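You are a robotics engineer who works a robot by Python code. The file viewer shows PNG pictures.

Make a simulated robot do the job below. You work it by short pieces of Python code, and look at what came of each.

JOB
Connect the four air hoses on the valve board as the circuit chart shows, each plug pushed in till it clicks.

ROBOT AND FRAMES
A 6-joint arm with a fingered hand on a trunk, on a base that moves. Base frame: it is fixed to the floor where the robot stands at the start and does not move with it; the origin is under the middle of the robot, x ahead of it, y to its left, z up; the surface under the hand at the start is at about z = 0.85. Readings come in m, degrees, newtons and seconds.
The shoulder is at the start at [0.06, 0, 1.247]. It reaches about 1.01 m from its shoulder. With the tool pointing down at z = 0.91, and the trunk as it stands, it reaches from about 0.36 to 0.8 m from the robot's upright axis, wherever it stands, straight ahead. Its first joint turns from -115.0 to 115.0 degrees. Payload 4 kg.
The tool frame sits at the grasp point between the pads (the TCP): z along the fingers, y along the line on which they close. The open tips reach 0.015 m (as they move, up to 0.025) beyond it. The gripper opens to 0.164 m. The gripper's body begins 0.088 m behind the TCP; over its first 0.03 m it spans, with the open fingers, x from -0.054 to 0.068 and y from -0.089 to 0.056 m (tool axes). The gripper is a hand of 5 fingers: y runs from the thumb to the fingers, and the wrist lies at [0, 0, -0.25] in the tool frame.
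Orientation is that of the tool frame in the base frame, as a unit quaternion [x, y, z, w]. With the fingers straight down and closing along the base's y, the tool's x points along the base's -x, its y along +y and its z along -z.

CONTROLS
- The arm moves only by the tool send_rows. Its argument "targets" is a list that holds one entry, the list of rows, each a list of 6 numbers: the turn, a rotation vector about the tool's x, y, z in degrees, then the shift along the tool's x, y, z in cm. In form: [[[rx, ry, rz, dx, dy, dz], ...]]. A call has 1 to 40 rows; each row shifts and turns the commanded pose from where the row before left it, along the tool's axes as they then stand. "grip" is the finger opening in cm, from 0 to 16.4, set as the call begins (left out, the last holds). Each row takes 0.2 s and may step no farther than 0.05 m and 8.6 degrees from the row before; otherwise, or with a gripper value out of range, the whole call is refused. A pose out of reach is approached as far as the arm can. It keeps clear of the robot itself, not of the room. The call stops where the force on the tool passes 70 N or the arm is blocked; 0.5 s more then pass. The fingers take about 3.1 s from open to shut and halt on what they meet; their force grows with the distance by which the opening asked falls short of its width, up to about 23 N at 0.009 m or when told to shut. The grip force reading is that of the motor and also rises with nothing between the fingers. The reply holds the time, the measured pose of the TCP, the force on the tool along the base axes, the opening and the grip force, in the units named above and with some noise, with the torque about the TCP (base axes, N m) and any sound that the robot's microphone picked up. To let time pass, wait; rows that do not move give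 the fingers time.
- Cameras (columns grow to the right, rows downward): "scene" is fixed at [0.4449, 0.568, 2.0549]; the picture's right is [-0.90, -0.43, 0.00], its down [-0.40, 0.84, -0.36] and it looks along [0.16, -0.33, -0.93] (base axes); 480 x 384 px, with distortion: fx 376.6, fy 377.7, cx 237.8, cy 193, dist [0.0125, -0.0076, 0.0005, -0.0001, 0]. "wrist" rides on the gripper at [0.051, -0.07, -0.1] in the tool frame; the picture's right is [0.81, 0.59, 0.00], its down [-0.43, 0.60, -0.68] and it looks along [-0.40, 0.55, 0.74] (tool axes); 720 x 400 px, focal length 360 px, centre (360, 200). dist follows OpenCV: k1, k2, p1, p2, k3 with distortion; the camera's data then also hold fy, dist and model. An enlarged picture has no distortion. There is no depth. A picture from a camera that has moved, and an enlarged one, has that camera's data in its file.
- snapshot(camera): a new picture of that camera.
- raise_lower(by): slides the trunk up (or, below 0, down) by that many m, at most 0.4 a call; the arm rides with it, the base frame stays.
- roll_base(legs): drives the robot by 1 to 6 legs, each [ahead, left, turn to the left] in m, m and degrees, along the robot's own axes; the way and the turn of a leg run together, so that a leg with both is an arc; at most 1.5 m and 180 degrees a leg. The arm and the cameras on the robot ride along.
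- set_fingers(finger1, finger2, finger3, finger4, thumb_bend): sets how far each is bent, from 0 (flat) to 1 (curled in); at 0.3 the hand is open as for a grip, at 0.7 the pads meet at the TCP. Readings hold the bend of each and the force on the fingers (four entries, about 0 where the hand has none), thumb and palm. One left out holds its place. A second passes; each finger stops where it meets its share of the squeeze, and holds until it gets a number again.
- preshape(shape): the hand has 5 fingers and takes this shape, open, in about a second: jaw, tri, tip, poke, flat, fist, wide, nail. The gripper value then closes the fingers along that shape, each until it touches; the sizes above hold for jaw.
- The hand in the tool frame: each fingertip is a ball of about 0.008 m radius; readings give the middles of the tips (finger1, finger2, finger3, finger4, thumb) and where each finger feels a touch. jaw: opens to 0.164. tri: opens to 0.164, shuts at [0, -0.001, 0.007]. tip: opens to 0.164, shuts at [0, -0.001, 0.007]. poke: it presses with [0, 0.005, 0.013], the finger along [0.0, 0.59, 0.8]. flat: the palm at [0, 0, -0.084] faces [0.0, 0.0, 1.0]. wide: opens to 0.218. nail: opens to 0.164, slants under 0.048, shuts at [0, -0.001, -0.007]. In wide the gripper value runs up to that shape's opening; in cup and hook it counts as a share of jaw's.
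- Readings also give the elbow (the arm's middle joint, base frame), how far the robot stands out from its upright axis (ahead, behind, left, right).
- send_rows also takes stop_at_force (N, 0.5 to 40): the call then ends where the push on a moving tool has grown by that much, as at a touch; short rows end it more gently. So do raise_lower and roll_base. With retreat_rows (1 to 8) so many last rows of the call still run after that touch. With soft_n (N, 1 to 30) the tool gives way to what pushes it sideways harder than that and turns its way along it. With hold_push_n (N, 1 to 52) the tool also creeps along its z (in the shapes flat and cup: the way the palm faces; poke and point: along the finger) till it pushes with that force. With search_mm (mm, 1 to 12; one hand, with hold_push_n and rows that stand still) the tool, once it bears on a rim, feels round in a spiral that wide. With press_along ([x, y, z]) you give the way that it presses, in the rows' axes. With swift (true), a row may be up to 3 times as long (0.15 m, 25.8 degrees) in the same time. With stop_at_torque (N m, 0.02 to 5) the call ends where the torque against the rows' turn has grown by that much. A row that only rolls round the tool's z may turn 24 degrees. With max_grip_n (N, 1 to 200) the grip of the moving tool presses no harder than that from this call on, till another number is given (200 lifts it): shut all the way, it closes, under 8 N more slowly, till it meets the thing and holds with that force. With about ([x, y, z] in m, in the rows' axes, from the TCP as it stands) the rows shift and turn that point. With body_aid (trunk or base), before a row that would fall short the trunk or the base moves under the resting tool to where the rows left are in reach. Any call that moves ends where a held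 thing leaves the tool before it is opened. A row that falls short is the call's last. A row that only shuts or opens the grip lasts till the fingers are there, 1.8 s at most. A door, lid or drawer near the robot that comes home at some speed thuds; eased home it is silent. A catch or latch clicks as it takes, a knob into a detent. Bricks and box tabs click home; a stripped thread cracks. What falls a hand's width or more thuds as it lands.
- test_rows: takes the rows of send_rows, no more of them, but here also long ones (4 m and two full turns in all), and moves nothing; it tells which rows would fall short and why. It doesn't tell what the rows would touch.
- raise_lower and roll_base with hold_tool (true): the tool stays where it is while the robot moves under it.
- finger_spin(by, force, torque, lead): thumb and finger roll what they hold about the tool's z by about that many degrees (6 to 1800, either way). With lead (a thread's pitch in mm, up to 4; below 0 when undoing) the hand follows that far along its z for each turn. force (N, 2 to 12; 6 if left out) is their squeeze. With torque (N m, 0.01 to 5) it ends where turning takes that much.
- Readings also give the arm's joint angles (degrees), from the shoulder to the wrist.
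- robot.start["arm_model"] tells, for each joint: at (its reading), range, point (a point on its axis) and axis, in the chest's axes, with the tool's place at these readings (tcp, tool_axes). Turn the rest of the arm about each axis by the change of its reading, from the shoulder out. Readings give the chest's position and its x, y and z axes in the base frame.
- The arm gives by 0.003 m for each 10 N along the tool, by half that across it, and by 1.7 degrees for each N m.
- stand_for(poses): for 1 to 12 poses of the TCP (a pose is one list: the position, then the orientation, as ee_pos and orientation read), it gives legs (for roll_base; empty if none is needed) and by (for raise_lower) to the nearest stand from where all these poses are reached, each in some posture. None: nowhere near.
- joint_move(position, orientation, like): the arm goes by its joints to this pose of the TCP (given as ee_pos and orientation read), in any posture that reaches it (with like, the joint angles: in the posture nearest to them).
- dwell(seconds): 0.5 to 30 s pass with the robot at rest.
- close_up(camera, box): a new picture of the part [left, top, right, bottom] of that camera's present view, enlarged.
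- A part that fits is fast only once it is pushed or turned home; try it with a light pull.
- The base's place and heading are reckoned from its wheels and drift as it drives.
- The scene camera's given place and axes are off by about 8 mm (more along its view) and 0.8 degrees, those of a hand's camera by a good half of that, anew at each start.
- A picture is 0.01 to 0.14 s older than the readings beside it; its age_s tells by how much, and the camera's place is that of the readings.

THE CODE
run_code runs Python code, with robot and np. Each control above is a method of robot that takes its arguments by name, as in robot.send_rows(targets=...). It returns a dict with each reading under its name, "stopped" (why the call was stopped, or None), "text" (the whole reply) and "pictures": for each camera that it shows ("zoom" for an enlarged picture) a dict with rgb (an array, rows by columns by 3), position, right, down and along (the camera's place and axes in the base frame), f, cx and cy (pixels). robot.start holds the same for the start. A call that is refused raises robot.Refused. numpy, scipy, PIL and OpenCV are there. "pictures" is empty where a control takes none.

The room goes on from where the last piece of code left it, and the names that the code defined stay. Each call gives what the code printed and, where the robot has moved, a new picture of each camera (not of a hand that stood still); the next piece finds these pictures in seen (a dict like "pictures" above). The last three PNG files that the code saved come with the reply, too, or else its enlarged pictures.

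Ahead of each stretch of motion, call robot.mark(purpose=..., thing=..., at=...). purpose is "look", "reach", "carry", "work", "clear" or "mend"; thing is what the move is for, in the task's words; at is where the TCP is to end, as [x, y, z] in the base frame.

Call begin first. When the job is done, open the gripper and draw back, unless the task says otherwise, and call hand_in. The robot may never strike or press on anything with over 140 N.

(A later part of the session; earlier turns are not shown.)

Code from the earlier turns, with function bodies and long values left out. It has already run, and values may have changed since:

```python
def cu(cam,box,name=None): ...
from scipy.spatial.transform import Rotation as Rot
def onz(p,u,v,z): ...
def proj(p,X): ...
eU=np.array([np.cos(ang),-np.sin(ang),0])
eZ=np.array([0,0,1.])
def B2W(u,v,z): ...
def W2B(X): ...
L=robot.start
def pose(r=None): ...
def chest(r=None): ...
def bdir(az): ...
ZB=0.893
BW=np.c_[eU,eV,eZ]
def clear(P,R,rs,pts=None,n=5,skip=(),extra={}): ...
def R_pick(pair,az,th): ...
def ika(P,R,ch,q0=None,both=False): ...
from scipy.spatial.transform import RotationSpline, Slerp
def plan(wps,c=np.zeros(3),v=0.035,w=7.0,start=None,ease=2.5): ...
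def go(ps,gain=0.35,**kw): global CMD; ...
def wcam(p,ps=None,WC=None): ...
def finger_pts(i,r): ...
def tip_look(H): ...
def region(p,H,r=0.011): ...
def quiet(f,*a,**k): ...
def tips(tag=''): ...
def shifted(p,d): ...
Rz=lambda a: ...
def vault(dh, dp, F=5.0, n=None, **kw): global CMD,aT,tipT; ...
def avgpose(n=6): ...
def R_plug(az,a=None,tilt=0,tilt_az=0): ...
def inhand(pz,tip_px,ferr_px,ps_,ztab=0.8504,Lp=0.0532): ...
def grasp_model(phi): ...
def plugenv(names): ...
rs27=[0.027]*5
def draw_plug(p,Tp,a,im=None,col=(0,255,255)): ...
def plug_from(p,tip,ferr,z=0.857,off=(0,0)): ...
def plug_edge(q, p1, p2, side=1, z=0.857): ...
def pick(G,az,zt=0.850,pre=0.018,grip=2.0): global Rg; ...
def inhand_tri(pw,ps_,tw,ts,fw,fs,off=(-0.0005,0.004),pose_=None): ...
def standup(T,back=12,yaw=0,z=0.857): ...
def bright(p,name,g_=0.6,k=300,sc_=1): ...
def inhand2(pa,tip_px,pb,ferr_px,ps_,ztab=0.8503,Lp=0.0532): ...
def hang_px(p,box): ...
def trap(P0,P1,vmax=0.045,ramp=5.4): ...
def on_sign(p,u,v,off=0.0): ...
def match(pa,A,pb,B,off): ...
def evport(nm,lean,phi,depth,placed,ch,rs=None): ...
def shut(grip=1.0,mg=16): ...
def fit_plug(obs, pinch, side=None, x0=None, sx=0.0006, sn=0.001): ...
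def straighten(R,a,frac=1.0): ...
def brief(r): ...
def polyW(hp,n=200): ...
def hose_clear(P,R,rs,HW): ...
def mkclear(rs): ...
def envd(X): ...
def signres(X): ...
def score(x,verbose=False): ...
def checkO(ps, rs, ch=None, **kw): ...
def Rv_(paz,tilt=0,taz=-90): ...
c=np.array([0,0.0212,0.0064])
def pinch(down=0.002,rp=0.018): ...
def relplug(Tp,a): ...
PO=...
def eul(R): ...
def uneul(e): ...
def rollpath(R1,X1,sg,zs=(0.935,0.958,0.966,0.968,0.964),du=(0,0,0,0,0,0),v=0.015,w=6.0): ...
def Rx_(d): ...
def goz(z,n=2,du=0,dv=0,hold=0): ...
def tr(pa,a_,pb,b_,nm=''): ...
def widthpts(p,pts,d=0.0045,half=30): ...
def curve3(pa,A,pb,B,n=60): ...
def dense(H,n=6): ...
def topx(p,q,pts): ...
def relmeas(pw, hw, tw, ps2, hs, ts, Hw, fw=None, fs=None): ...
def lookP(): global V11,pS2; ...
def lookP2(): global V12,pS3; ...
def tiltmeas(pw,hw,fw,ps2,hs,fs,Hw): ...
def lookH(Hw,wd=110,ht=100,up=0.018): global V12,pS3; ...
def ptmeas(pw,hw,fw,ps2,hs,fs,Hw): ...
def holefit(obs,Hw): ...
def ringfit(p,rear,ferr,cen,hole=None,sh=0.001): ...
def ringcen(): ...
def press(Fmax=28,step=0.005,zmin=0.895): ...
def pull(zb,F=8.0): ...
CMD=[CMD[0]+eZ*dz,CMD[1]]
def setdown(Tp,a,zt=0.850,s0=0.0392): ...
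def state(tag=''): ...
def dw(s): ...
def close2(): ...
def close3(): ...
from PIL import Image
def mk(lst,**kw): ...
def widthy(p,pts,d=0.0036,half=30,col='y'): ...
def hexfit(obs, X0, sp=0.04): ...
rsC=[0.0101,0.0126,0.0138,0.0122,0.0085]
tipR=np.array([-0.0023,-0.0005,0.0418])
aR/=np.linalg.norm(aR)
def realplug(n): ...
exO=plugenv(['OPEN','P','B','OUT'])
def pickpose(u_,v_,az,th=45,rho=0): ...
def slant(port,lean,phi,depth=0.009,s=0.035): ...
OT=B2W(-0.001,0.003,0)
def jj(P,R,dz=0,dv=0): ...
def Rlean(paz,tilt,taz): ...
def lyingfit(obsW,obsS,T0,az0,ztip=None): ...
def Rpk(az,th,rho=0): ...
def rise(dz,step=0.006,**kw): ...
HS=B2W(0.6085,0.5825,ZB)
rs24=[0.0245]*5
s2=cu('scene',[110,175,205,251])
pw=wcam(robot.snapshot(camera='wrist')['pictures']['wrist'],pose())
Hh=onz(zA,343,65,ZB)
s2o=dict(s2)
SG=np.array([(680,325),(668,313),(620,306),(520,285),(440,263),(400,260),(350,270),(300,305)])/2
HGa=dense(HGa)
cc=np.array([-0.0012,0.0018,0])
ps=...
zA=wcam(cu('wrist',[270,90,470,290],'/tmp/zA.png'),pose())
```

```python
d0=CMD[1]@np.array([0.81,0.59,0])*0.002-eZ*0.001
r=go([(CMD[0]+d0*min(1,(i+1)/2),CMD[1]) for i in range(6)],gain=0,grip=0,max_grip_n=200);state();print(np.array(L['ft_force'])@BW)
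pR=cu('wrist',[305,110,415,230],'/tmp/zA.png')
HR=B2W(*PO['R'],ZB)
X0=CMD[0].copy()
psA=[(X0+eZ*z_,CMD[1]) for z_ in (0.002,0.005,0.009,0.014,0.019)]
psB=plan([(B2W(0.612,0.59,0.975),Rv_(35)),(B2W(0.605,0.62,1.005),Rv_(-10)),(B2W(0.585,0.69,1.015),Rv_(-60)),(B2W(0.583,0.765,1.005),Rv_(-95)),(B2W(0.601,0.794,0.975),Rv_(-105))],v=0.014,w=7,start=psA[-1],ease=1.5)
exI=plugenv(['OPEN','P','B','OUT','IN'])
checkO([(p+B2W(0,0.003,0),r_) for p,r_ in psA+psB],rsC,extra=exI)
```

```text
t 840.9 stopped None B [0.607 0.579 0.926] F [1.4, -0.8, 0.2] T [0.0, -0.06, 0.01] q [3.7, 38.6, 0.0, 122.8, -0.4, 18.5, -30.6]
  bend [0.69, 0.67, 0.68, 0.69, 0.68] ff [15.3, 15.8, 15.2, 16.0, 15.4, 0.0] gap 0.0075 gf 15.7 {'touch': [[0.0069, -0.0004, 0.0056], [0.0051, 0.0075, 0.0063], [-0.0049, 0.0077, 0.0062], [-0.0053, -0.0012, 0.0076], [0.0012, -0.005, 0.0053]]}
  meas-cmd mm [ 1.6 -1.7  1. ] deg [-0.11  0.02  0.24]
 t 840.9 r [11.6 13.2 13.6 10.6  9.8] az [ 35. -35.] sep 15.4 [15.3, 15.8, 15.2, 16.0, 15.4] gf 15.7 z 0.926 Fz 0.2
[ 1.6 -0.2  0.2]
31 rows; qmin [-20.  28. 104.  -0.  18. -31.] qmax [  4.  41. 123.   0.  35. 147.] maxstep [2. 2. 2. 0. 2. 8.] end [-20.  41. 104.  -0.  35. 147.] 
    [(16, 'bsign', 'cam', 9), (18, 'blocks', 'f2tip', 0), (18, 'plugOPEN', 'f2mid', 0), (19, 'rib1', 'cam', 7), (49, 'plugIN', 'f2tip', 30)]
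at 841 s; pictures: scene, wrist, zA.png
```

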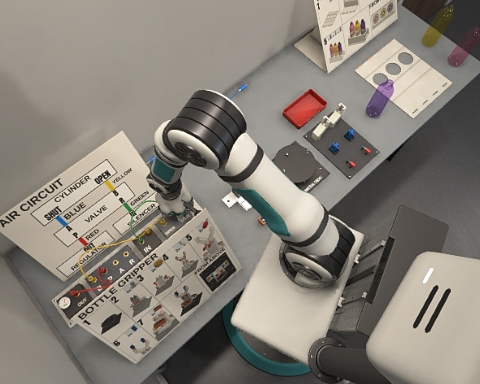

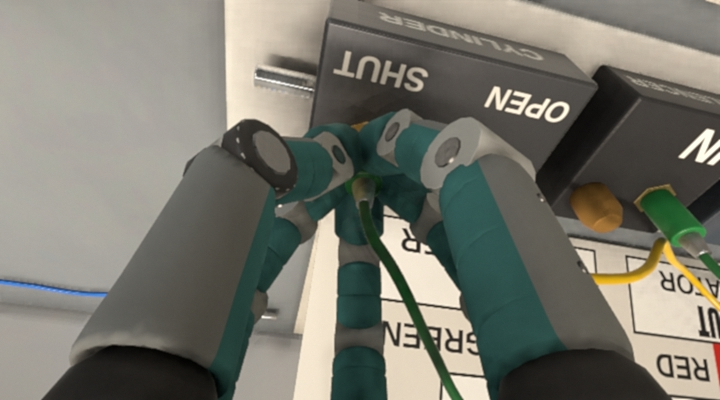

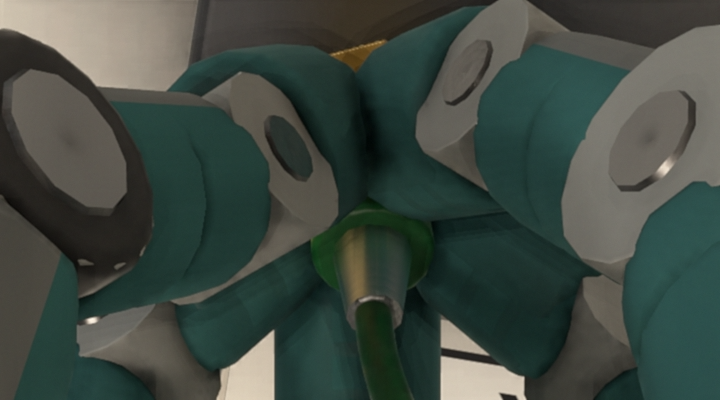

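```python
psB=plan([(B2W(0.62,0.588,0.975),Rv_(35)),(B2W(0.614,0.62,1.005),Rv_(-12)),(B2W(0.587,0.69,1.015),Rv_(-62)),(B2W(0.583,0.765,1.005),Rv_(-95)),(B2W(0.601,0.794,0.975),Rv_(-105))],v=0.014,w=7,start=psA[-1],ease=1.5)
checkO([(p+B2W(0,0.003,0),r_) for p,r_ in psA+psB],rsC,extra=exI)
robot.mark(purpose='carry',thing='green hose, first plug: from SHUT to valve port R',at=[float(x) for x in HR+eZ*0.045])
r=go(psA,gain=0,stop_at_force=12);state()
if not r['stopped']:
    r=go(psB);state()
pR=cu('wrist',[305,110,415,230],'/tmp/zA.png')
zH=wcam(cu('wrist',[300,50,408,110],'/tmp/zH.png'),pose())
s2=cu('scene',[100,180,200,280],'/tmp/s2.png');Image.fromarray(s2['rgb']).resize((960,768),Image.LANCZOS).save('/tmp/s2.png')
```

```text
32 rows; qmin [-20.  28. 104.  -0.  18. -31.] qmax [  4.  41. 123.   0.  35. 147.] maxstep [2. 2. 2. 0. 2. 8.] end [-20.  41. 104.  -0.  35. 147.] 
    [(18, 'blocks', 'f2tip', 0), (18, 'plugOPEN', 'f2mid', 0), (25, 'bsign', 'cam', 8), (27, 'rib1', 'cam', 7), (49, 'plugIN', 'f2tip', 31)]
t 842.4 stopped None B [0.6044 0.5792 0.9445] F [0.1, -0.7, 0.5] T [0.0, -0.01, -0.01] q [3.7, 35.6, 0.0, 123.9, -0.3, 20.5, -30.7]
  bend [0.69, 0.67, 0.68, 0.69, 0.68] ff [21.3, 22.6, 20.7, 21.1, 22.3, 0.0] gap 0.0075 gf 23.5 {'touch': [[0.0061, -0.0013, 0.0061], [0.0047, 0.0071, 0.0063], [-0.004, 0.0065, 0.0065], [-0.0051, -0.0003, 0.0066], [0.0014, -0.0042, 0.0065]]}
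  meas-cmd mm [-1.  -1.4  0.5] deg [-0.22  0.04  0.24]
 t 842.4 r [10.8 13.7 12.6 10.6  9. ] az [ 37. -37.] sep 15.9 [21.3, 22.6, 20.7, 21.1, 22.3] gf 23.5 z 0.9445 Fz 0.5
t 848.1 stopped None B [0.6006 0.7938 0.9752] F [-0.1, -0.3, -0.1] T [0.0, -0.01, -0.04] q [-19.4, 40.6, 0.0, 105.0, -0.2, 34.1, 146.7]
  bend [0.69, 0.67, 0.68, 0.69, 0.68] ff [21.4, 23.1, 20.4, 21.2, 22.2, 0.1] gap 0.0077 gf 22.9 {'touch': [[0.0068, -0.001, 0.006], [0.0046, 0.008, 0.0059], [-0.0037, 0.0063, 0.0063], [-0.006, -0.0012, 0.007], [-0.0007, -0.0046, 0.0063]]}
  meas-cmd mm [-0.4 -0.2  0.2] deg [ 0.02 -0.23 -0.08]
 t 848.1 r [12.2 13.7 12.6 10.6  9. ] az [ 37. -37.] sep 15.9 [21.4, 23.1, 20.4, 21.2, 22.2] gf 22.9 z 0.9752 Fz -0.1
at 848 s; pictures: scene, wrist, zA.png, zH.png, s2.png
```

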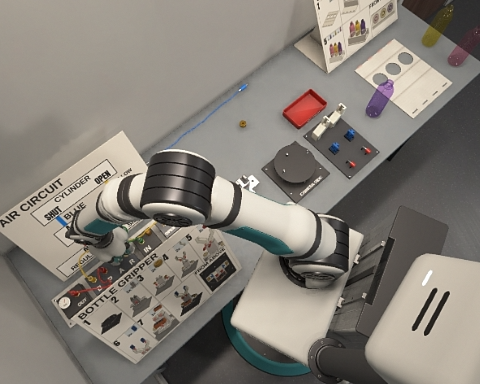

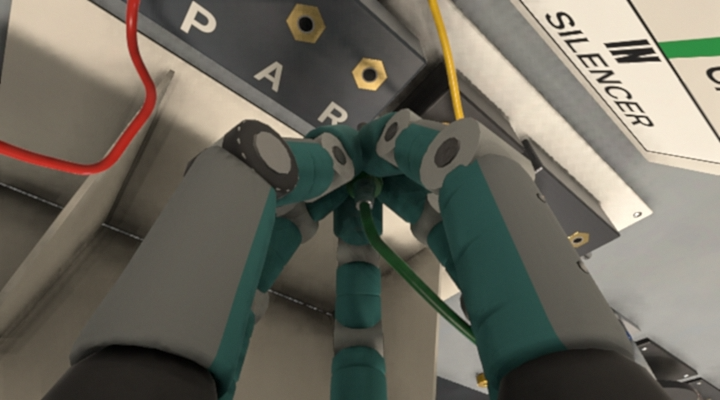

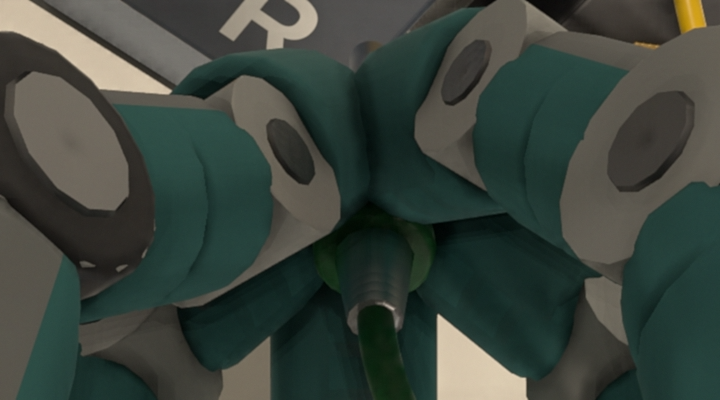

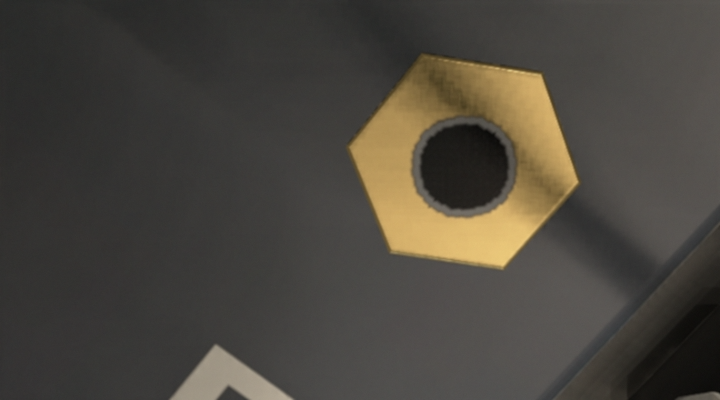

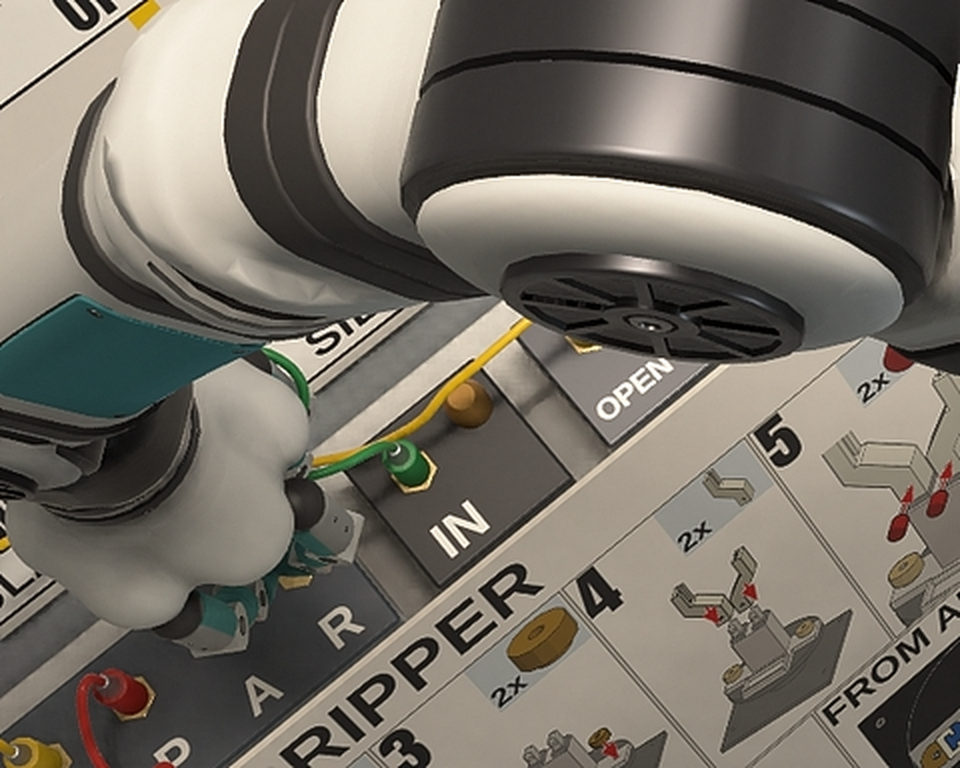

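```python
tipR,aR=fit_plug([(pR,0.0,(368,56)),(pR,0.0435,(376,251)),(pR,0.0532,(375,316))],ringcen(),x0=np.r_[tipR,aR[:2]])
Hm=onz(zH,465,166,ZB);print(W2B(Hm))
Hf=hexfit([(zH,0,None,(465,166)),(zH,0,120,(348,148)),(zH,0,60,(422,55)),(zH,0,0,(542,74)),(zH,0,-60,(578,183)),(zH,0,-120,(503,269)),(zH,0,180,(391,252))],HR)
aR2=aR+np.array([0,0,1.0]);aR2/=np.linalg.norm(aR2)
RR_=straighten(Rv_(-100),aR2);print(eul(RR_))
ps=plan([(Hm+eZ*0.009,RR_)],tipR,v=0.006,w=3)
r=go(ps,stop_at_force=4);state()
zH=wcam(cu('wrist',[315,85,405,135],'/tmp/zH.png'),pose());pR=cu('wrist',[305,110,415,230],'/tmp/zA.png')
P_,R_=pose();print('tip',W2B(P_+R_@tipR),proj(zH,P_+R_@tipR),proj(zH,Hm))
```

```text
ring centre [0.8 1.9 6.9]
tip [-0.3  1.7 42.8] a [-0.0234  0.0154  0.9996] phi -0.9 res [ 0.3 -0.4 -0.9  2.2  0.8 -1.8 -0.3 -0.7] s 36.5
[0.6083 0.7938 0.893 ]
hole [0.6084 0.794  0.8934] rot 0.05 rms 0.53
[  23.3926  179.1977 -146.6074]
t 850.1 stopped None B [0.6077 0.7957 0.9438] F [0.0, -0.1, 0.2] T [0.0, 0.01, 0.02] q [-19.0, 44.8, 0.0, 103.3, -0.3, 30.9, 141.3]
  bend [0.69, 0.67, 0.68, 0.69, 0.68] ff [21.5, 22.9, 20.3, 21.1, 22.1, 0.0] gap 0.0077 gf 22.8 {'touch': [[0.0071, -0.0012, 0.0053], [0.0052, 0.0077, 0.0066], [-0.004, 0.0073, 0.0062], [-0.005, -0.0003, 0.0071], [0.0006, -0.0049, 0.0052]]}
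  meas-cmd mm [-0.6  0.6 -1. ] deg [-0.   -0.04  0.1 ]
 t 850.1 r [12.2 13.7 12.6 10.6  9. ] az [ 37. -37.] sep 15.9 [21.5, 22.9, 20.3, 21.1, 22.1] gf 22.8 z 0.9438 Fz 0.2
tip [0.6077 0.7943 0.901 ] [380.2413 332.7882] [392.949  262.6783]
at 850 s; pictures: scene, wrist, zH.png, zA.png
```

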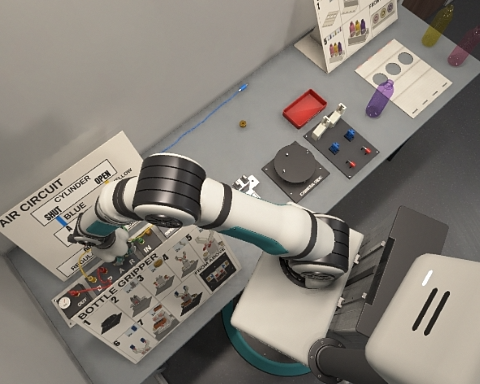

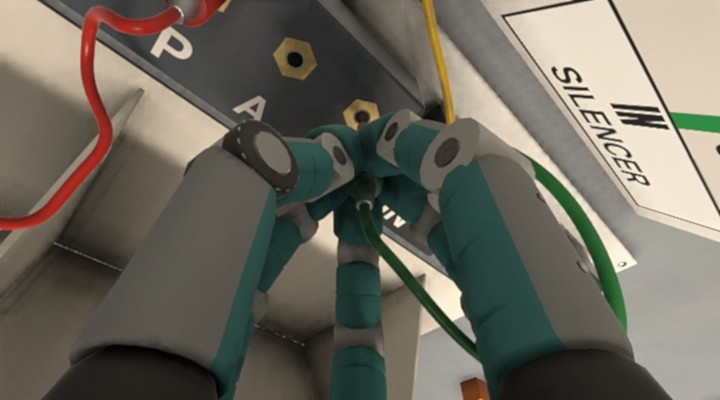

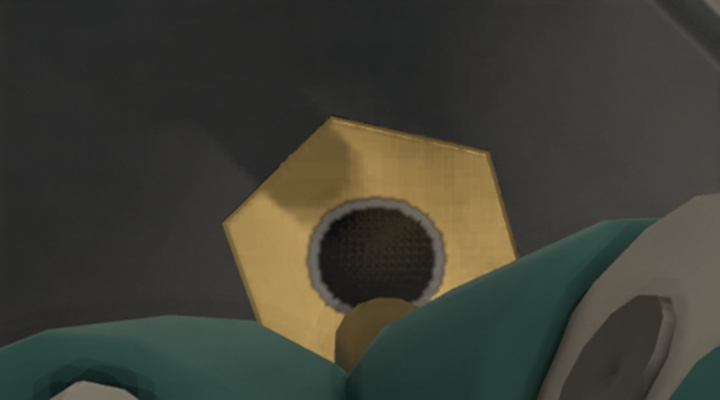

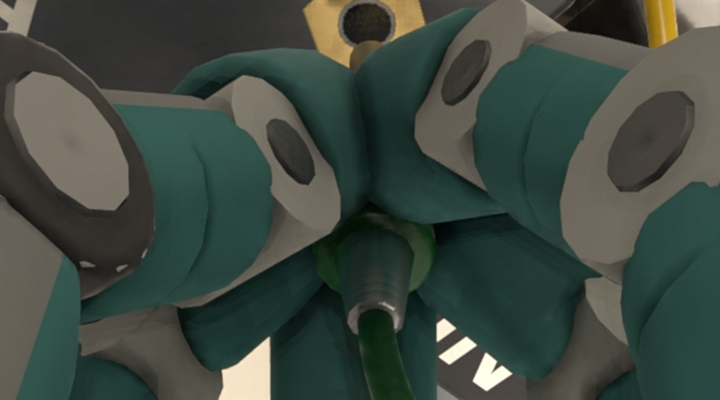

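```python
Tz=(P_+R_@tipR)[2]
Tm=onz(zH,384,338,Tz);Hm=onz(zH,376,258,ZB);dd=(Tm-Hm)@BW;print(dd*1000)
robot.mark(purpose='work',thing='green plug: push into valve port R till it clicks',at=[float(x) for x in HR+eZ*0.024])
z0=pose()[0][2]-dd[2]
d0=B2W(-0.85*dd[0],-0.85*dd[1],0)
ps=[(CMD[0]+d0-eZ*z_,CMD[1]) for z_ in np.r_[0.003,0.005,np.arange(0.007,0.0191,0.0015)]]
r=go(ps,stop_at_force=6,gain=0);state();dep=(z0-pose()[0][2]);print('depth',dep*1000,np.array(L['ft_force'])@BW)
if dep>0.006:
    h=press(step=0.006);print(h);zb=pose()[0][2];print('depth',(z0-zb)*1000)
    ok=pull(zb);print(ok,np.array(L['mean force'])@BW)
```

```text
[-0.2361 -0.7641  7.9697]
t 852.6 stopped None B [0.6089 0.7964 0.928 ] F [-2.1, -0.8, 2.7] T [0.02, 0.1, 0.01] q [-19.0, 47.2, 0.0, 102.1, -0.3, 29.8, 141.4]
  bend [0.69, 0.67, 0.68, 0.69, 0.68] ff [21.3, 23.2, 21.1, 21.9, 22.1, 0.0] gap 0.0078 gf 23.1 {'touch': [[0.0076, -0.0012, 0.0068], [0.0051, 0.0077, 0.0058], [-0.0035, 0.0072, 0.0063], [-0.0061, -0.0008, 0.0066], [-0.0004, -0.0048, 0.0056]]}
  meas-cmd mm [0.6 0.4 2.5] deg [-0.01  0.09 -0.05]
 t 852.6 r [12.2 13.7 12.6 10.6  9. ] az [ 37. -37.] sep 15.9 [21.3, 23.2, 21.1, 21.9, 22.1] gf 23.1 z 0.928 Fz 2.7
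depth 7.830264366739725 [-1.6308 -1.5461  2.7   ]
  t 853.4 z 0.9229 cmd 0.9195 F [-1.6, 0.3, 7.6] heard None None
     F [-1.6 -0.3  7.6] ff [21.8, 23.4, 21.4, 22.5, 22.8]
  t 854.3 z 0.9184 cmd 0.9135 F [-3.3, 1.5, 10.1] heard snap None
     F [-3.6  0.1 10.1] ff [22.3, 23.9, 22.1, 23.1, 23.4]
  t 855.0 z 0.9184 cmd 0.9075 F [1.0, -2.0, 21.6] heard None None
     F [ 1.7 -1.5 21.6] ff [24.3, 25.7, 23.1, 22.7, 23.8]
  t 855.8 z 0.9181 cmd 0.9039 F [-1.1, -1.1, 28.2] heard None None
     F [-0.6 -1.4 28.2] ff [25.2, 26.3, 24.4, 23.9, 25.2]
['snap']
depth 17.730264366739746
  t 857.3 z 0.9209 cmd 0.9246 F [2.8, 1.5, -9.7] heard None None
pull [ 2.0077  2.4615 -9.7   ] rise 2.8
True [  2.2154   2.483  -10.3   ]
at 857 s; pictures: scene, wrist
```

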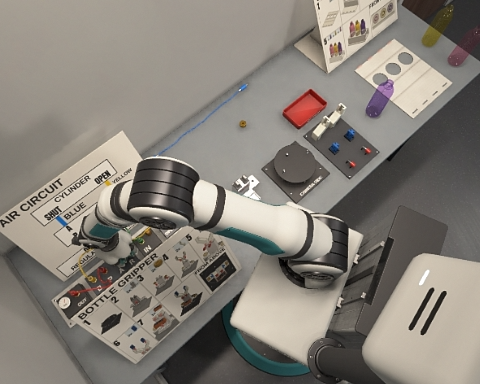

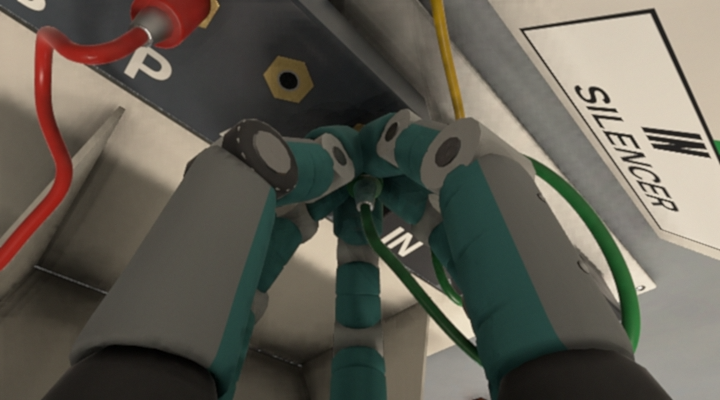

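```python
robot.mark(purpose='clear',thing='green plug in R',at=[float(x) for x in HR+eZ*0.16])
r=goz(zb+0.001,n=2,du=0.0003,dv=0.0004)
r=quiet(go,[(CMD[0],CMD[1])]*8,gain=0,grip=3.2);state()
X0=CMD[0].copy()
ps=plan([(X0+eZ*0.025,Rv_(-98)),(X0+eZ*0.06,Rv_(-85)),(X0+eZ*0.10,Rv_(-70))],v=0.006,w=3,ease=1.5)
r=go(ps,stop_at_force=4);state()
```

```text
t 857.9 z 0.9206 cmd 0.9191 F [2.4, 0.6, 0.5] heard None None
 t 860.4 r [24.1 23.2 24.8 24.1 24.5] az [ 38. -39.] sep 29.8 [0.0, 0.0, 0.1, 0.0, 0.0] gf 0.0 z 0.9202 Fz -0.4
t 865.1 stopped None B [0.6065 0.7925 1.019 ] F [0.4, 0.3, -0.2] T [0.0, -0.02, -0.02] q [-18.8, 35.8, 0.0, 105.0, 0.3, 39.2, 110.4]
  bend [0.62, 0.62, 0.62, 0.62, 0.62] ff [0.0, 0.0, 0.0, 0.0, 0.0, 0.0] gap 0.0328 gf 0.0 {}
  meas-cmd mm [-0.  -2.7 -0.1] deg [-0.04  0.11  0.1 ]
 t 865.1 r [24.1 23.9 24.8 24.1 24.5] az [ 38. -39.] sep 30.3 [0.0, 0.0, 0.0, 0.0, 0.0] gf 0.0 z 1.019 Fz -0.2
at 865 s; pictures: scene, wrist
```

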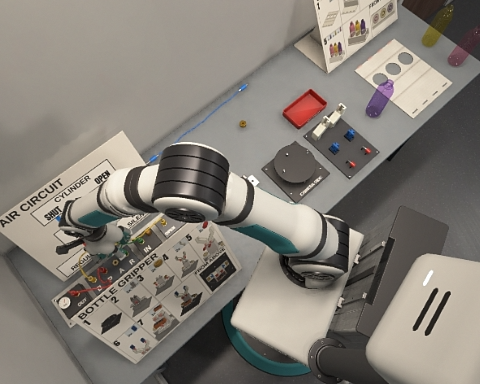

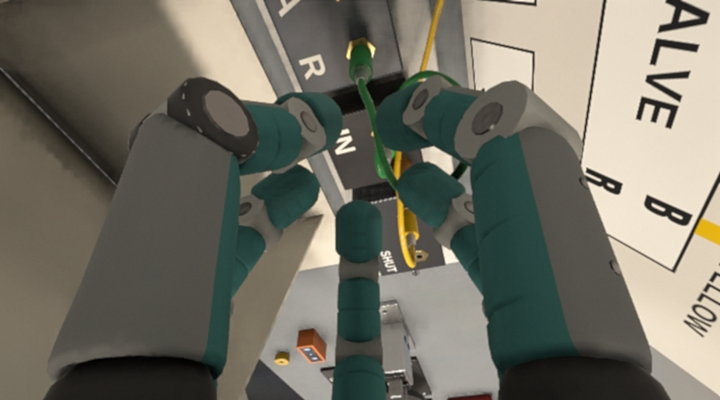

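```python
pwG=wcam(robot.snapshot(camera='wrist')['pictures']['wrist'],pose());Image.fromarray(pwG['rgb']).resize((1440,800),Image.LANCZOS).save('/tmp/w1.png')
exJ=plugenv(['OPEN','P','B','OUT','IN','R'])
for r_ in (0.07,0.078,0.085):
  for paz in (-72,-66,-60):
    t1=finger_pts(0,r_)[3];t2=finger_pts(1,r_)[3];R=Rv_(paz);P=B2W(0.8545,0.502,0.859)-R@t1
    P2=P+bdir(192)*0.055
    print(r_,paz,W2B(P).round(3),'f2',W2B(P+R@t2).round(3),clear(P,R,[r_]*5,skip=('table',),n=2),clear(P2,R,[r_]*5,skip=('table',),n=2),jj(P+OT,R))
```

```text
0.07 -72 [0.798 0.461 0.866] f2 [0.855 0.42  0.859] [(19, 'wall', 'f1mid'), (49, 'air', 'wrist')] [(15, 'air', 'cam'), (73, 'wall', 'f1mid')] [21, 62, 84, 0, 34, 73]
0.07 -66 [0.802 0.455 0.866] f2 [0.863 0.42  0.859] [(10, 'wall', 'f2mid'), (49, 'air', 'cam')] [(15, 'air', 'cam'), (64, 'wall', 'f2mid')] [21, 62, 83, 0, 35, 67]
0.07 -60 [0.808 0.45  0.866] f2 [0.872 0.422 0.859] [(1, 'wall', 'f2mid'), (45, 'air', 'cam')] [(16, 'air', 'cam'), (55, 'wall', 'f2mid')] [22, 63, 82, 0, 36, 60]
0.078 -72 [0.791 0.456 0.866] f2 [0.854 0.41  0.859] [(21, 'wall', 'f1mid'), (48, 'air', 'cam')] [(16, 'air', 'cam'), (75, 'wall', 'f1mid')] [21, 61, 86, 0, 33, 73]
0.078 -66 [0.797 0.45  0.866] f2 [0.864 0.411 0.859] [(11, 'wall', 'f2mid'), (45, 'air', 'cam')] [(17, 'air', 'cam'), (65, 'wall', 'f2mid')] [22, 61, 85, 0, 34, 66]
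0.078 -60 [0.802 0.444 0.866] f2 [0.874 0.412 0.859] [(2, 'wall', 'f2mid'), (43, 'air', 'cam')] [(21, 'air', 'cam'), (56, 'wall', 'f2mid')] [22, 62, 83, 0, 35, 60]
0.085 -72 [0.786 0.452 0.866] f2 [0.854 0.402 0.859] [(22, 'wall', 'f1tip'), (45, 'air', 'cam')] [(18, 'air', 'cam'), (72, 'blocks', 'f5mid')] [22, 60, 87, 0, 33, 72]
0.085 -66 [0.791 0.445 0.866] f2 [0.865 0.403 0.859] [(11, 'wall', 'f2tip'), (43, 'air', 'cam')] [(21, 'air', 'cam'), (65, 'wall', 'f2tip')] [22, 61, 86, 0, 33, 66]
0.085 -60 [0.798 0.439 0.866] f2 [0.875 0.404 0.859] [(1, 'wall', 'f2tip'), (42, 'air', 'cam')] [(25, 'air', 'cam'), (55, 'wall', 'f2tip')] [23, 62, 84, 0, 34, 59]
at 865 s; pictures: w1.png
```

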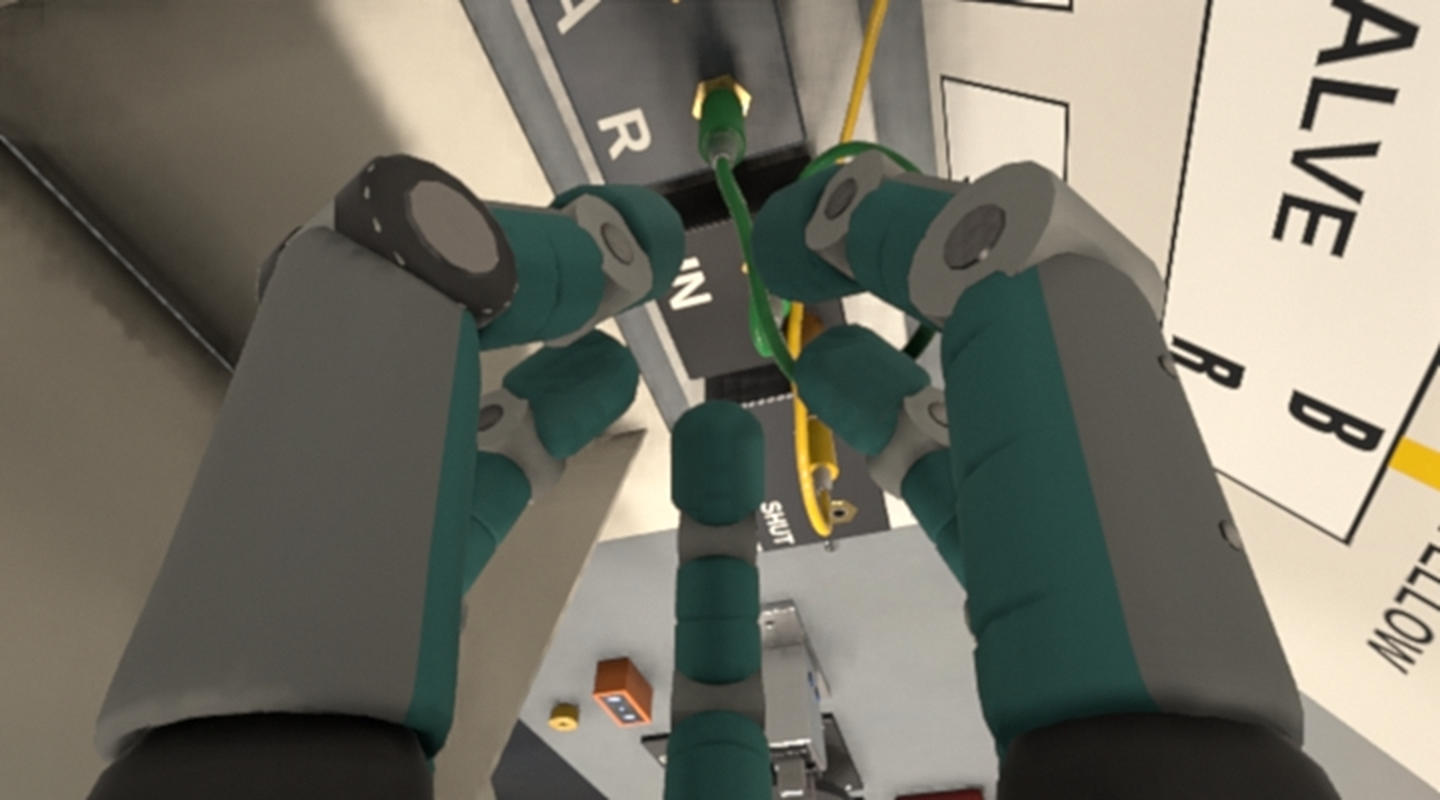

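```python
rs78=[0.078]*5;Rk=Rv_(-72);t1=finger_pts(0,0.078)[3]
Pk=B2W(0.8545,0.502,0.859)+OT-Rk@t1
ps=plan([(B2W(0.61,0.765,1.06),Rk),(B2W(0.625,0.60,1.06),Rk),(B2W(0.68,0.455,1.02),Rk),(B2W(0.765,0.44,0.95),Rk),(Pk+eZ*0.04,Rk)],v=0.026,w=6,ease=2)
checkO([(p+B2W(-0.002,0.003,0),r_) for p,r_ in ps],rs78,extra=exJ)
robot.mark(purpose='reach',thing='blue hose, first plug: slide it away from the wall',at=[float(x) for x in Pk])
r=go(ps[:5],gain=0);r=go(ps[5:],grip=14.0,max_grip_n=16);state();tips()
pw=wcam(robot.snapshot(camera='wrist')['pictures']['wrist'],pose())
sY2=cu('scene',[50,190,200,310],'/tmp/s2.png');Image.fromarray(sY2['rgb']).resize((960,768),Image.LANCZOS).save('/tmp/s2.png')
s3=cu('scene',[135,125,195,173],'/tmp/s3.png');Image.fromarray(s3['rgb']).resize((960,768),Image.LANCZOS).save('/tmp/s3.png')
```

```text
23 rows; qmin [-19.  22.  89.   0.  34.  71.] qmax [ 23.  56. 121.   0.  42. 111.] maxstep [3. 4. 5. 0. 2. 3.] end [21. 56. 89.  0. 35. 73.] 
    [(19, 'air', 'cam', 20), (20, 'wall', 'f1mid', 22), (38, 'bsign', 'f4prox', 2), (40, 'table', 'f1tip', 22), (41, 'rib1', 'f4tip', 6)]
t 866.5 stopped None B [0.6113 0.705  1.0635] F [0.7, -0.7, -0.5] T [-0.02, -0.03, 0.02] q [-10.4, 25.4, 0.0, 114.6, 0.4, 40.0, 104.0]
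  bend [0.62, 0.62, 0.62, 0.62, 0.62] ff [0.0, 0.0, 0.0, 0.0, 0.0, 0.0] gap 0.0328 gf 0.1 {}
  meas-cmd mm [-0.7 -2.8  3.5] deg [0.36 0.01 0.15]
t 871.3 stopped None B [0.7886 0.4588 0.9073] F [0.1, -0.6, 0.0] T [-0.01, -0.01, 0.01] q [21.1, 55.3, 0.0, 89.3, 0.2, 35.4, 72.6]
  bend [0.36, 0.36, 0.36, 0.36, 0.36] ff [0.0, 0.1, 0.0, 0.0, 0.0, 0.0] gap 0.1408 gf 0.0 {}
  meas-cmd mm [-1.8 -0.4  1.3] deg [ 0.25 -0.03  0.15]
 t 871.3 r [77.6 78.3 77.  77.8 78.2] az [ 37. -36.] sep 91.9 [0.0, 0.1, 0.0, 0.0, 0.0] gf 0.0 z 0.9073 Fz 0.0
  r [77.6 78.3 77.  77.8 78.2] az [ 108.   37.  -36. -108.  180.] z [7.6 6.2 6.5 8.  7.6]
    pair [0.8526 0.4136 0.9009] [0.7651 0.3855 0.9005] sep 91.9
at 871 s; pictures: scene, wrist, s2.png, s3.png
```

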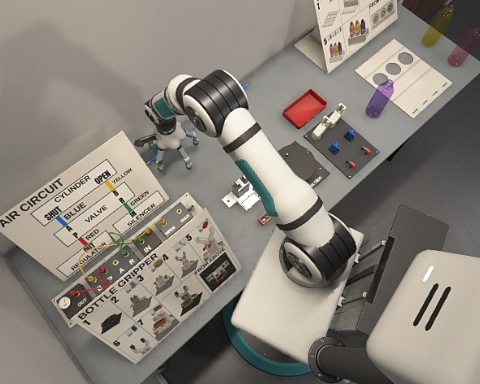

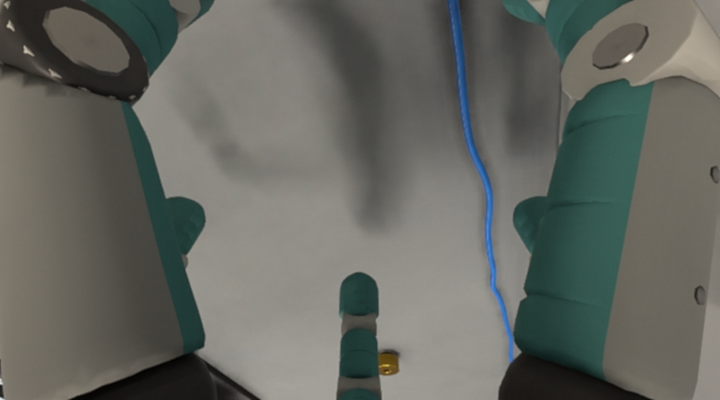

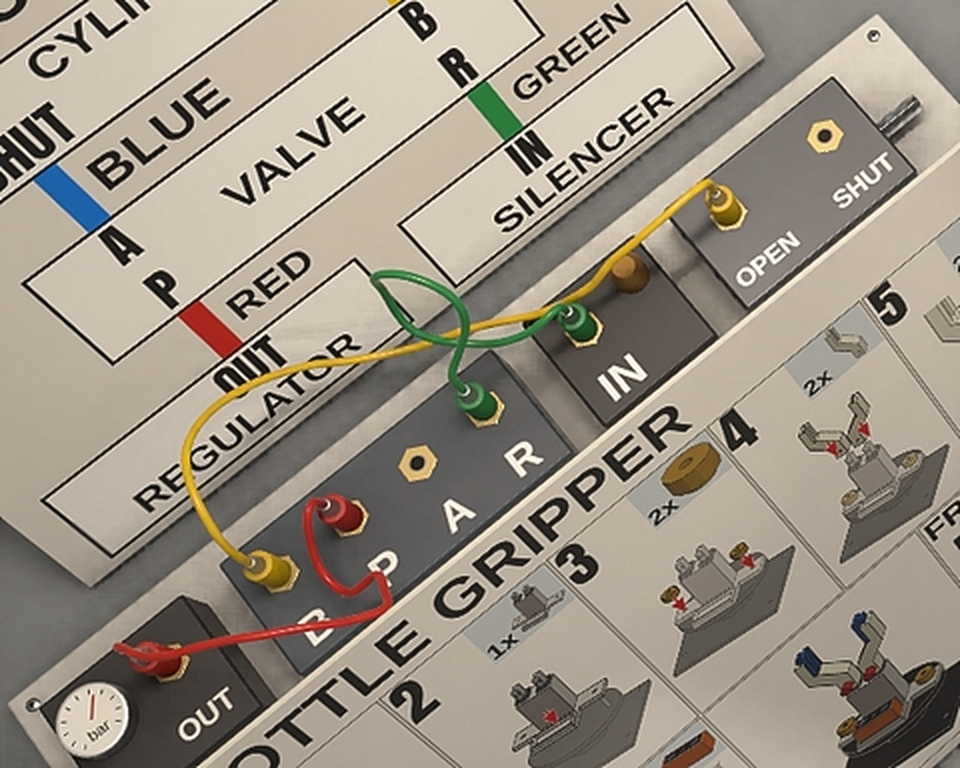

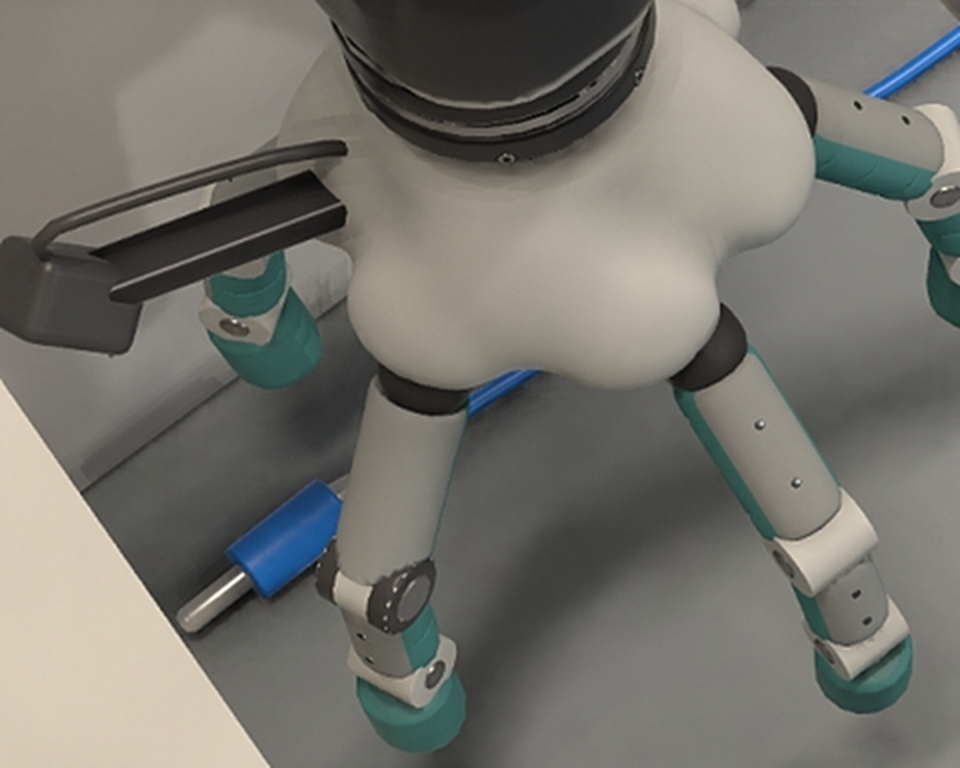

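```python
for px in [(454,2),(460,70),(467,130),(486,180)]: print('hose',W2B(onz(pw,*px,0.852)))
P_,R_=pose();f1w=P_+R_@np.array(L['fingertips'][0]);print('f1',W2B(f1w),'scene',W2B(onz(s3,277/2,348/2,f1w[2])))
print('rear',W2B(onz(s3,335/2,502/2,0.857)),'tip',W2B(onz(s3,183/2,627/2,0.857)),'wall',W2B(onz(pw,560,120,0.85)))
```

```text
hose [0.8378 0.4926 0.852 ]
hose [0.8366 0.4643 0.852 ]
hose [0.836  0.4323 0.852 ]
hose [0.8425 0.3962 0.852 ]
f1 [0.851  0.505  0.8999] scene [0.8528 0.501  0.8999]
rear [0.838  0.5075 0.857 ] tip [0.8358 0.551  0.857 ] wall [0.881  0.4226 0.85  ]
at 871 s; pictures: none, as the robot has not moved
```

```python
dP=CMD[0]-pose()[0]
Pg=pose()[0]+eU*0.0035+dP*0.5;Pg[2]=0.8605+0.0072
ps=plan([(Pg+eZ*0.008,CMD[1])],v=0.008,ease=0)+[(Pg+eZ*z_,CMD[1]) for z_ in (0.004,0.0015,0.0)]
r=go(ps,stop_at_force=3,gain=0);tips();print(L['finger forces'])
if not r['stopped'] or pose()[0][2]<0.870:
    up=eZ*(0.0007 if L['ft_force'][2]>1.5 else 0)
    robot.mark(purpose='work',thing='blue hose, first plug: slide it away from the wall',at=[float(x) for x in CMD[0]+bdir(190)*0.052])
    r=go([(CMD[0]+up+bdir(190)*d_,CMD[1]) for d_ in np.r_[0.002,0.005,np.arange(0.009,0.047,0.004),0.048,0.050,0.051]],stop_at_force=5);tips()
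s3=cu('scene',[135,130,195,178],'/tmp/s3.png');Image.fromarray(s3['rgb']).resize((960,768),Image.LANCZOS).save('/tmp/s3.png')
```

```text
t 873.5 stopped None B [0.7924 0.4593 0.8681] F [-0.2, 0.3, -0.5] T [0.01, 0.0, 0.03] q [21.1, 60.6, 0.0, 85.9, 0.2, 33.5, 72.7]
  bend [0.36, 0.36, 0.36, 0.36, 0.36] ff [0.0, 0.1, 0.0, 0.1, 0.1, 0.1] gap 0.1408 gf 0.1 {}
  meas-cmd mm [-0.3  0.4  0.4] deg [0.13 0.09 0.1 ]
  r [77.6 78.3 77.  77.8 78.2] az [ 108.   37.  -36. -108.  180.] z [7.6 6.2 6.5 8.  7.6]
    pair [0.8564 0.4141 0.8616] [0.7689 0.386  0.8614] sep 91.9
[0.0, 0.1, 0.0, 0.1, 0.1, 0.1]
t 876.9 stopped None B [0.7444 0.4492 0.868 ] F [0.4, -0.1, 0.4] T [0.0, -0.02, -0.01] q [21.9, 55.8, 0.0, 97.1, 0.3, 27.0, 71.7]
  bend [0.36, 0.36, 0.36, 0.36, 0.36] ff [0.0, 0.1, 0.1, 0.1, 0.0, 0.1] gap 0.1408 gf 0.0 {}
  meas-cmd mm [ 1.9 -0.8  0.3] deg [ 0.17 -0.02  0.1 ]
  r [77.6 78.3 77.  77.8 78.2] az [ 108.   37.  -36. -108.  180.] z [7.6 6.2 6.5 8.  7.6]
    pair [0.8083 0.404  0.8616] [0.7208 0.376  0.8612] sep 91.9
at 877 s; pictures: scene, wrist, s3.png
```

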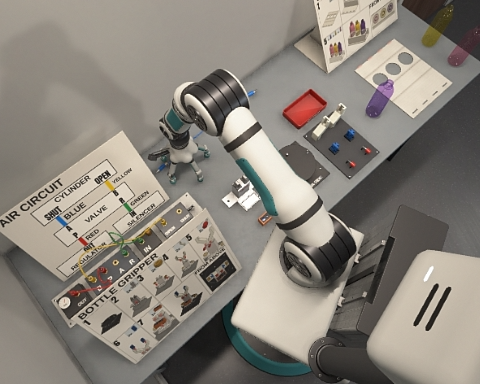

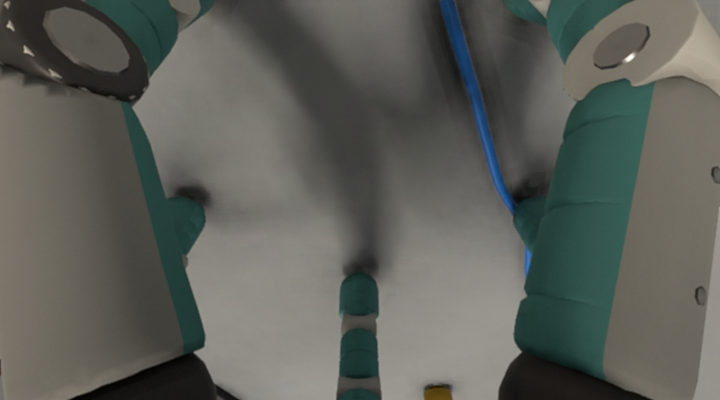

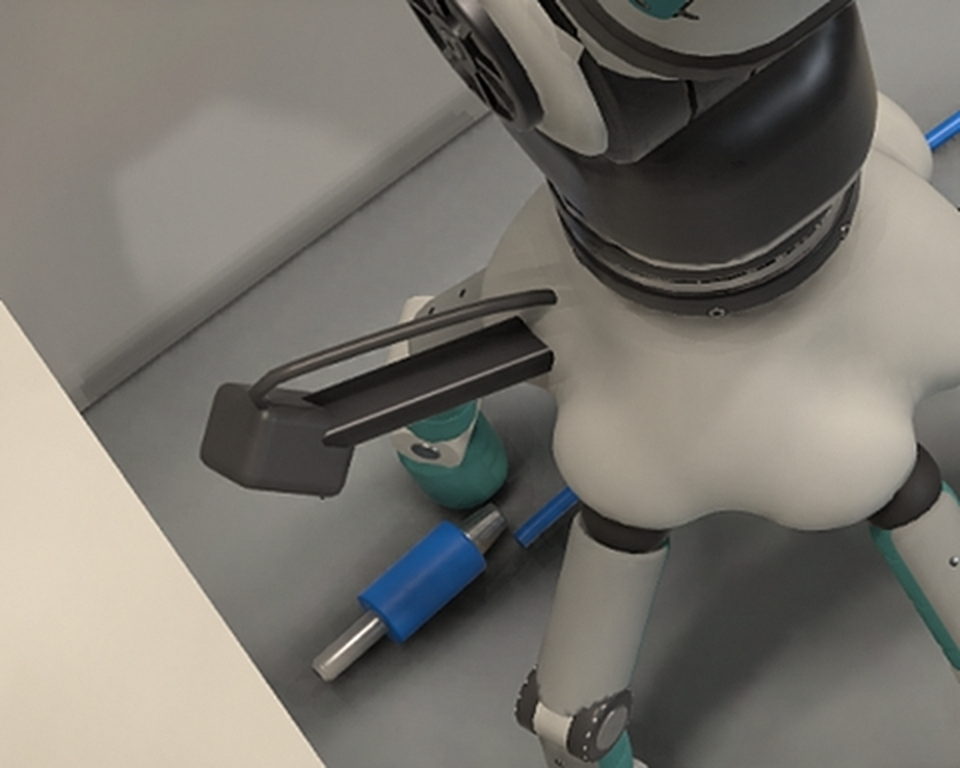

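```python
s3=cu('scene',[135,130,195,178],'/tmp/s3.png');Image.fromarray(s3['rgb']).resize((960,768),Image.LANCZOS).save('/tmp/s3.png')
```

```text
at 878 s; pictures: s3.png
```

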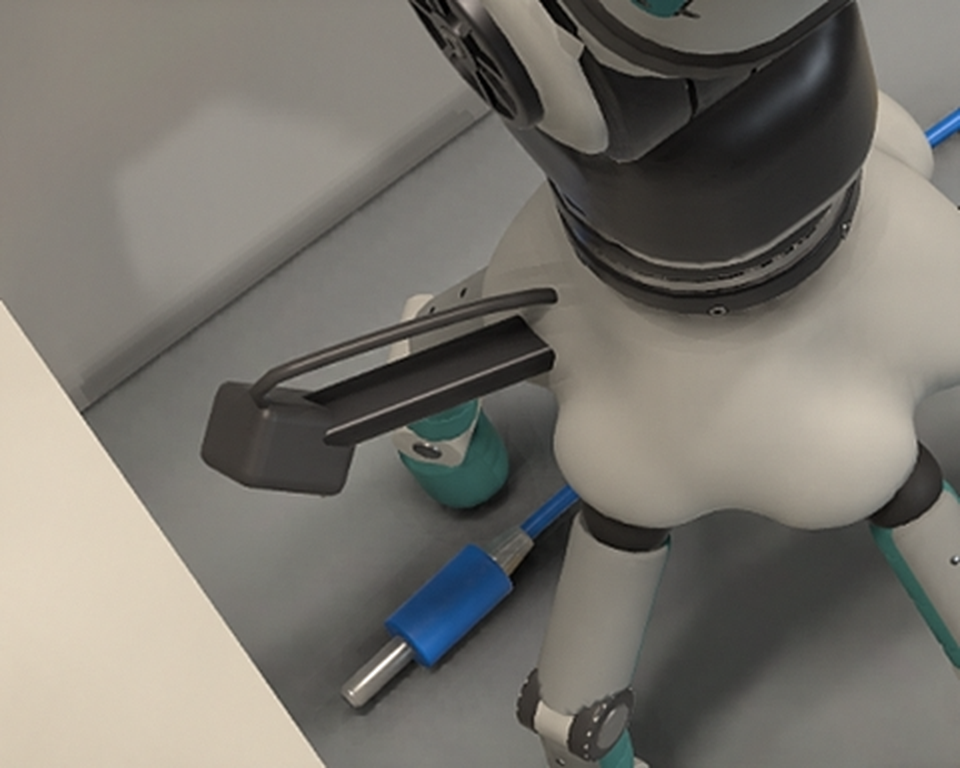

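```python
Tp,a_g,az_g=plug_from(s3,(347/2,700/2),(527/2,537/2),off=(-0.0015,0.004))
Gc=Tp-a_g*0.0375
for daz in (0,-3,-6):
    Rg=R_pick('23',az_g+daz,45);Pf=B2W(*W2B(Gc)[:2],0.856)-Rg@c;s=ika(Pf,Rg,chest(),both=True)
    print(daz,clear(Pf-B2W(-0.0015,0.004,0),Rg,rs27,s[1],skip=('table',),n=3),jj(Pf,Rg))
Rg=R_pick('23',az_g-3,45);Xh=B2W(*W2B(Gc)[:2],0.878)
X0=CMD[0]+CMD[1]@c
Rm=Slerp([0,1],Rot.from_matrix([CMD[1],Rg]))
ps=plan([(X0+eZ*0.022,Rm(0.02).as_matrix()),(X0*0.6+Xh*0.4+eZ*0.04,Rm(0.4).as_matrix()),(Xh+eZ*0.018-a_g*0.008,Rm(0.9).as_matrix()),(Xh,Rg)],c,v=0.008,w=4.5,ease=1.5)
for k in (0,):
    for i,(p,r_) in enumerate(ps):
        rr_=max(0.027,0.078-max(0,i-2)*0.005);print(i,W2B(p).round(3),clear(p-B2W(-0.0015,0.004,0),r_,[rr_]*5,n=2))
```

```text
len 53.6 az 95.3 tip [0.781  0.5503 0.857 ]
0 [(26, 'wall', 'wrist'), (43, 'air', 'f5prox'), (105, 'blocks', 'f4prox')] [32, 71, 75, 52, 61, 37]
-3 [(26, 'wall', 'cam'), (44, 'air', 'f5prox'), (103, 'blocks', 'f4prox')] [32, 71, 78, 54, 59, 37]
-6 [(27, 'wall', 'cam'), (45, 'air', 'f5prox'), (102, 'blocks', 'f4prox')] [32, 70, 80, 57, 57, 37]
0 [0.743 0.45  0.872] [(6, 'table', 'f3tip'), (17, 'air', 'cam')]
1 [0.743 0.45  0.879] [(13, 'table', 'f3tip'), (15, 'air', 'cam')]
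2 [0.743 0.45  0.887] [(15, 'air', 'cam'), (20, 'table', 'f3tip')]
3 [0.744 0.45  0.895] [(18, 'air', 'cam'), (25, 'table', 'f3tip')]
4 [0.746 0.454 0.901] [(21, 'air', 'cam'), (29, 'table', 'f3tip')]
5 [0.748 0.458 0.907] [(22, 'air', 'cam'), (33, 'table', 'f3tip')]
6 [0.751 0.463 0.912] [(22, 'air', 'cam'), (37, 'table', 'f3tip')]
7 [0.753 0.469 0.916] [(22, 'air', 'cam'), (40, 'table', 'f3tip')]
8 [0.757 0.475 0.919] [(23, 'air', 'cam'), (42, 'table', 'f3tip')]
9 [0.76  0.482 0.921] [(25, 'air', 'cam'), (44, 'table', 'f3tip')]
10 [0.764 0.488 0.921] [(27, 'air', 'f5prox'), (44, 'table', 'f3tip')]
11 [0.769 0.494 0.921] [(26, 'air', 'f5prox'), (44, 'table', 'f3tip')]
12 [0.774 0.5   0.921] [(27, 'air', 'f5prox'), (41, 'wall', 'wrist')]
13 [0.778 0.506 0.919] [(27, 'air', 'f5prox'), (37, 'wall', 'wrist')]
14 [0.782 0.512 0.918] [(28, 'air', 'f5prox'), (32, 'wall', 'cam')]
15 [0.784 0.517 0.915] [(28, 'wall', 'cam'), (30, 'air', 'f5prox')]
16 [0.784 0.52  0.909] [(27, 'wall', 'cam'), (30, 'table', 'f3tip')]
17 [0.784 0.523 0.901] [(22, 'table', 'f3tip'), (26, 'wall', 'cam')]
18 [0.784 0.523 0.898] [(18, 'table', 'f2tip'), (26, 'wall', 'cam')]
at 878 s; pictures: none, as the robot has not moved
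```

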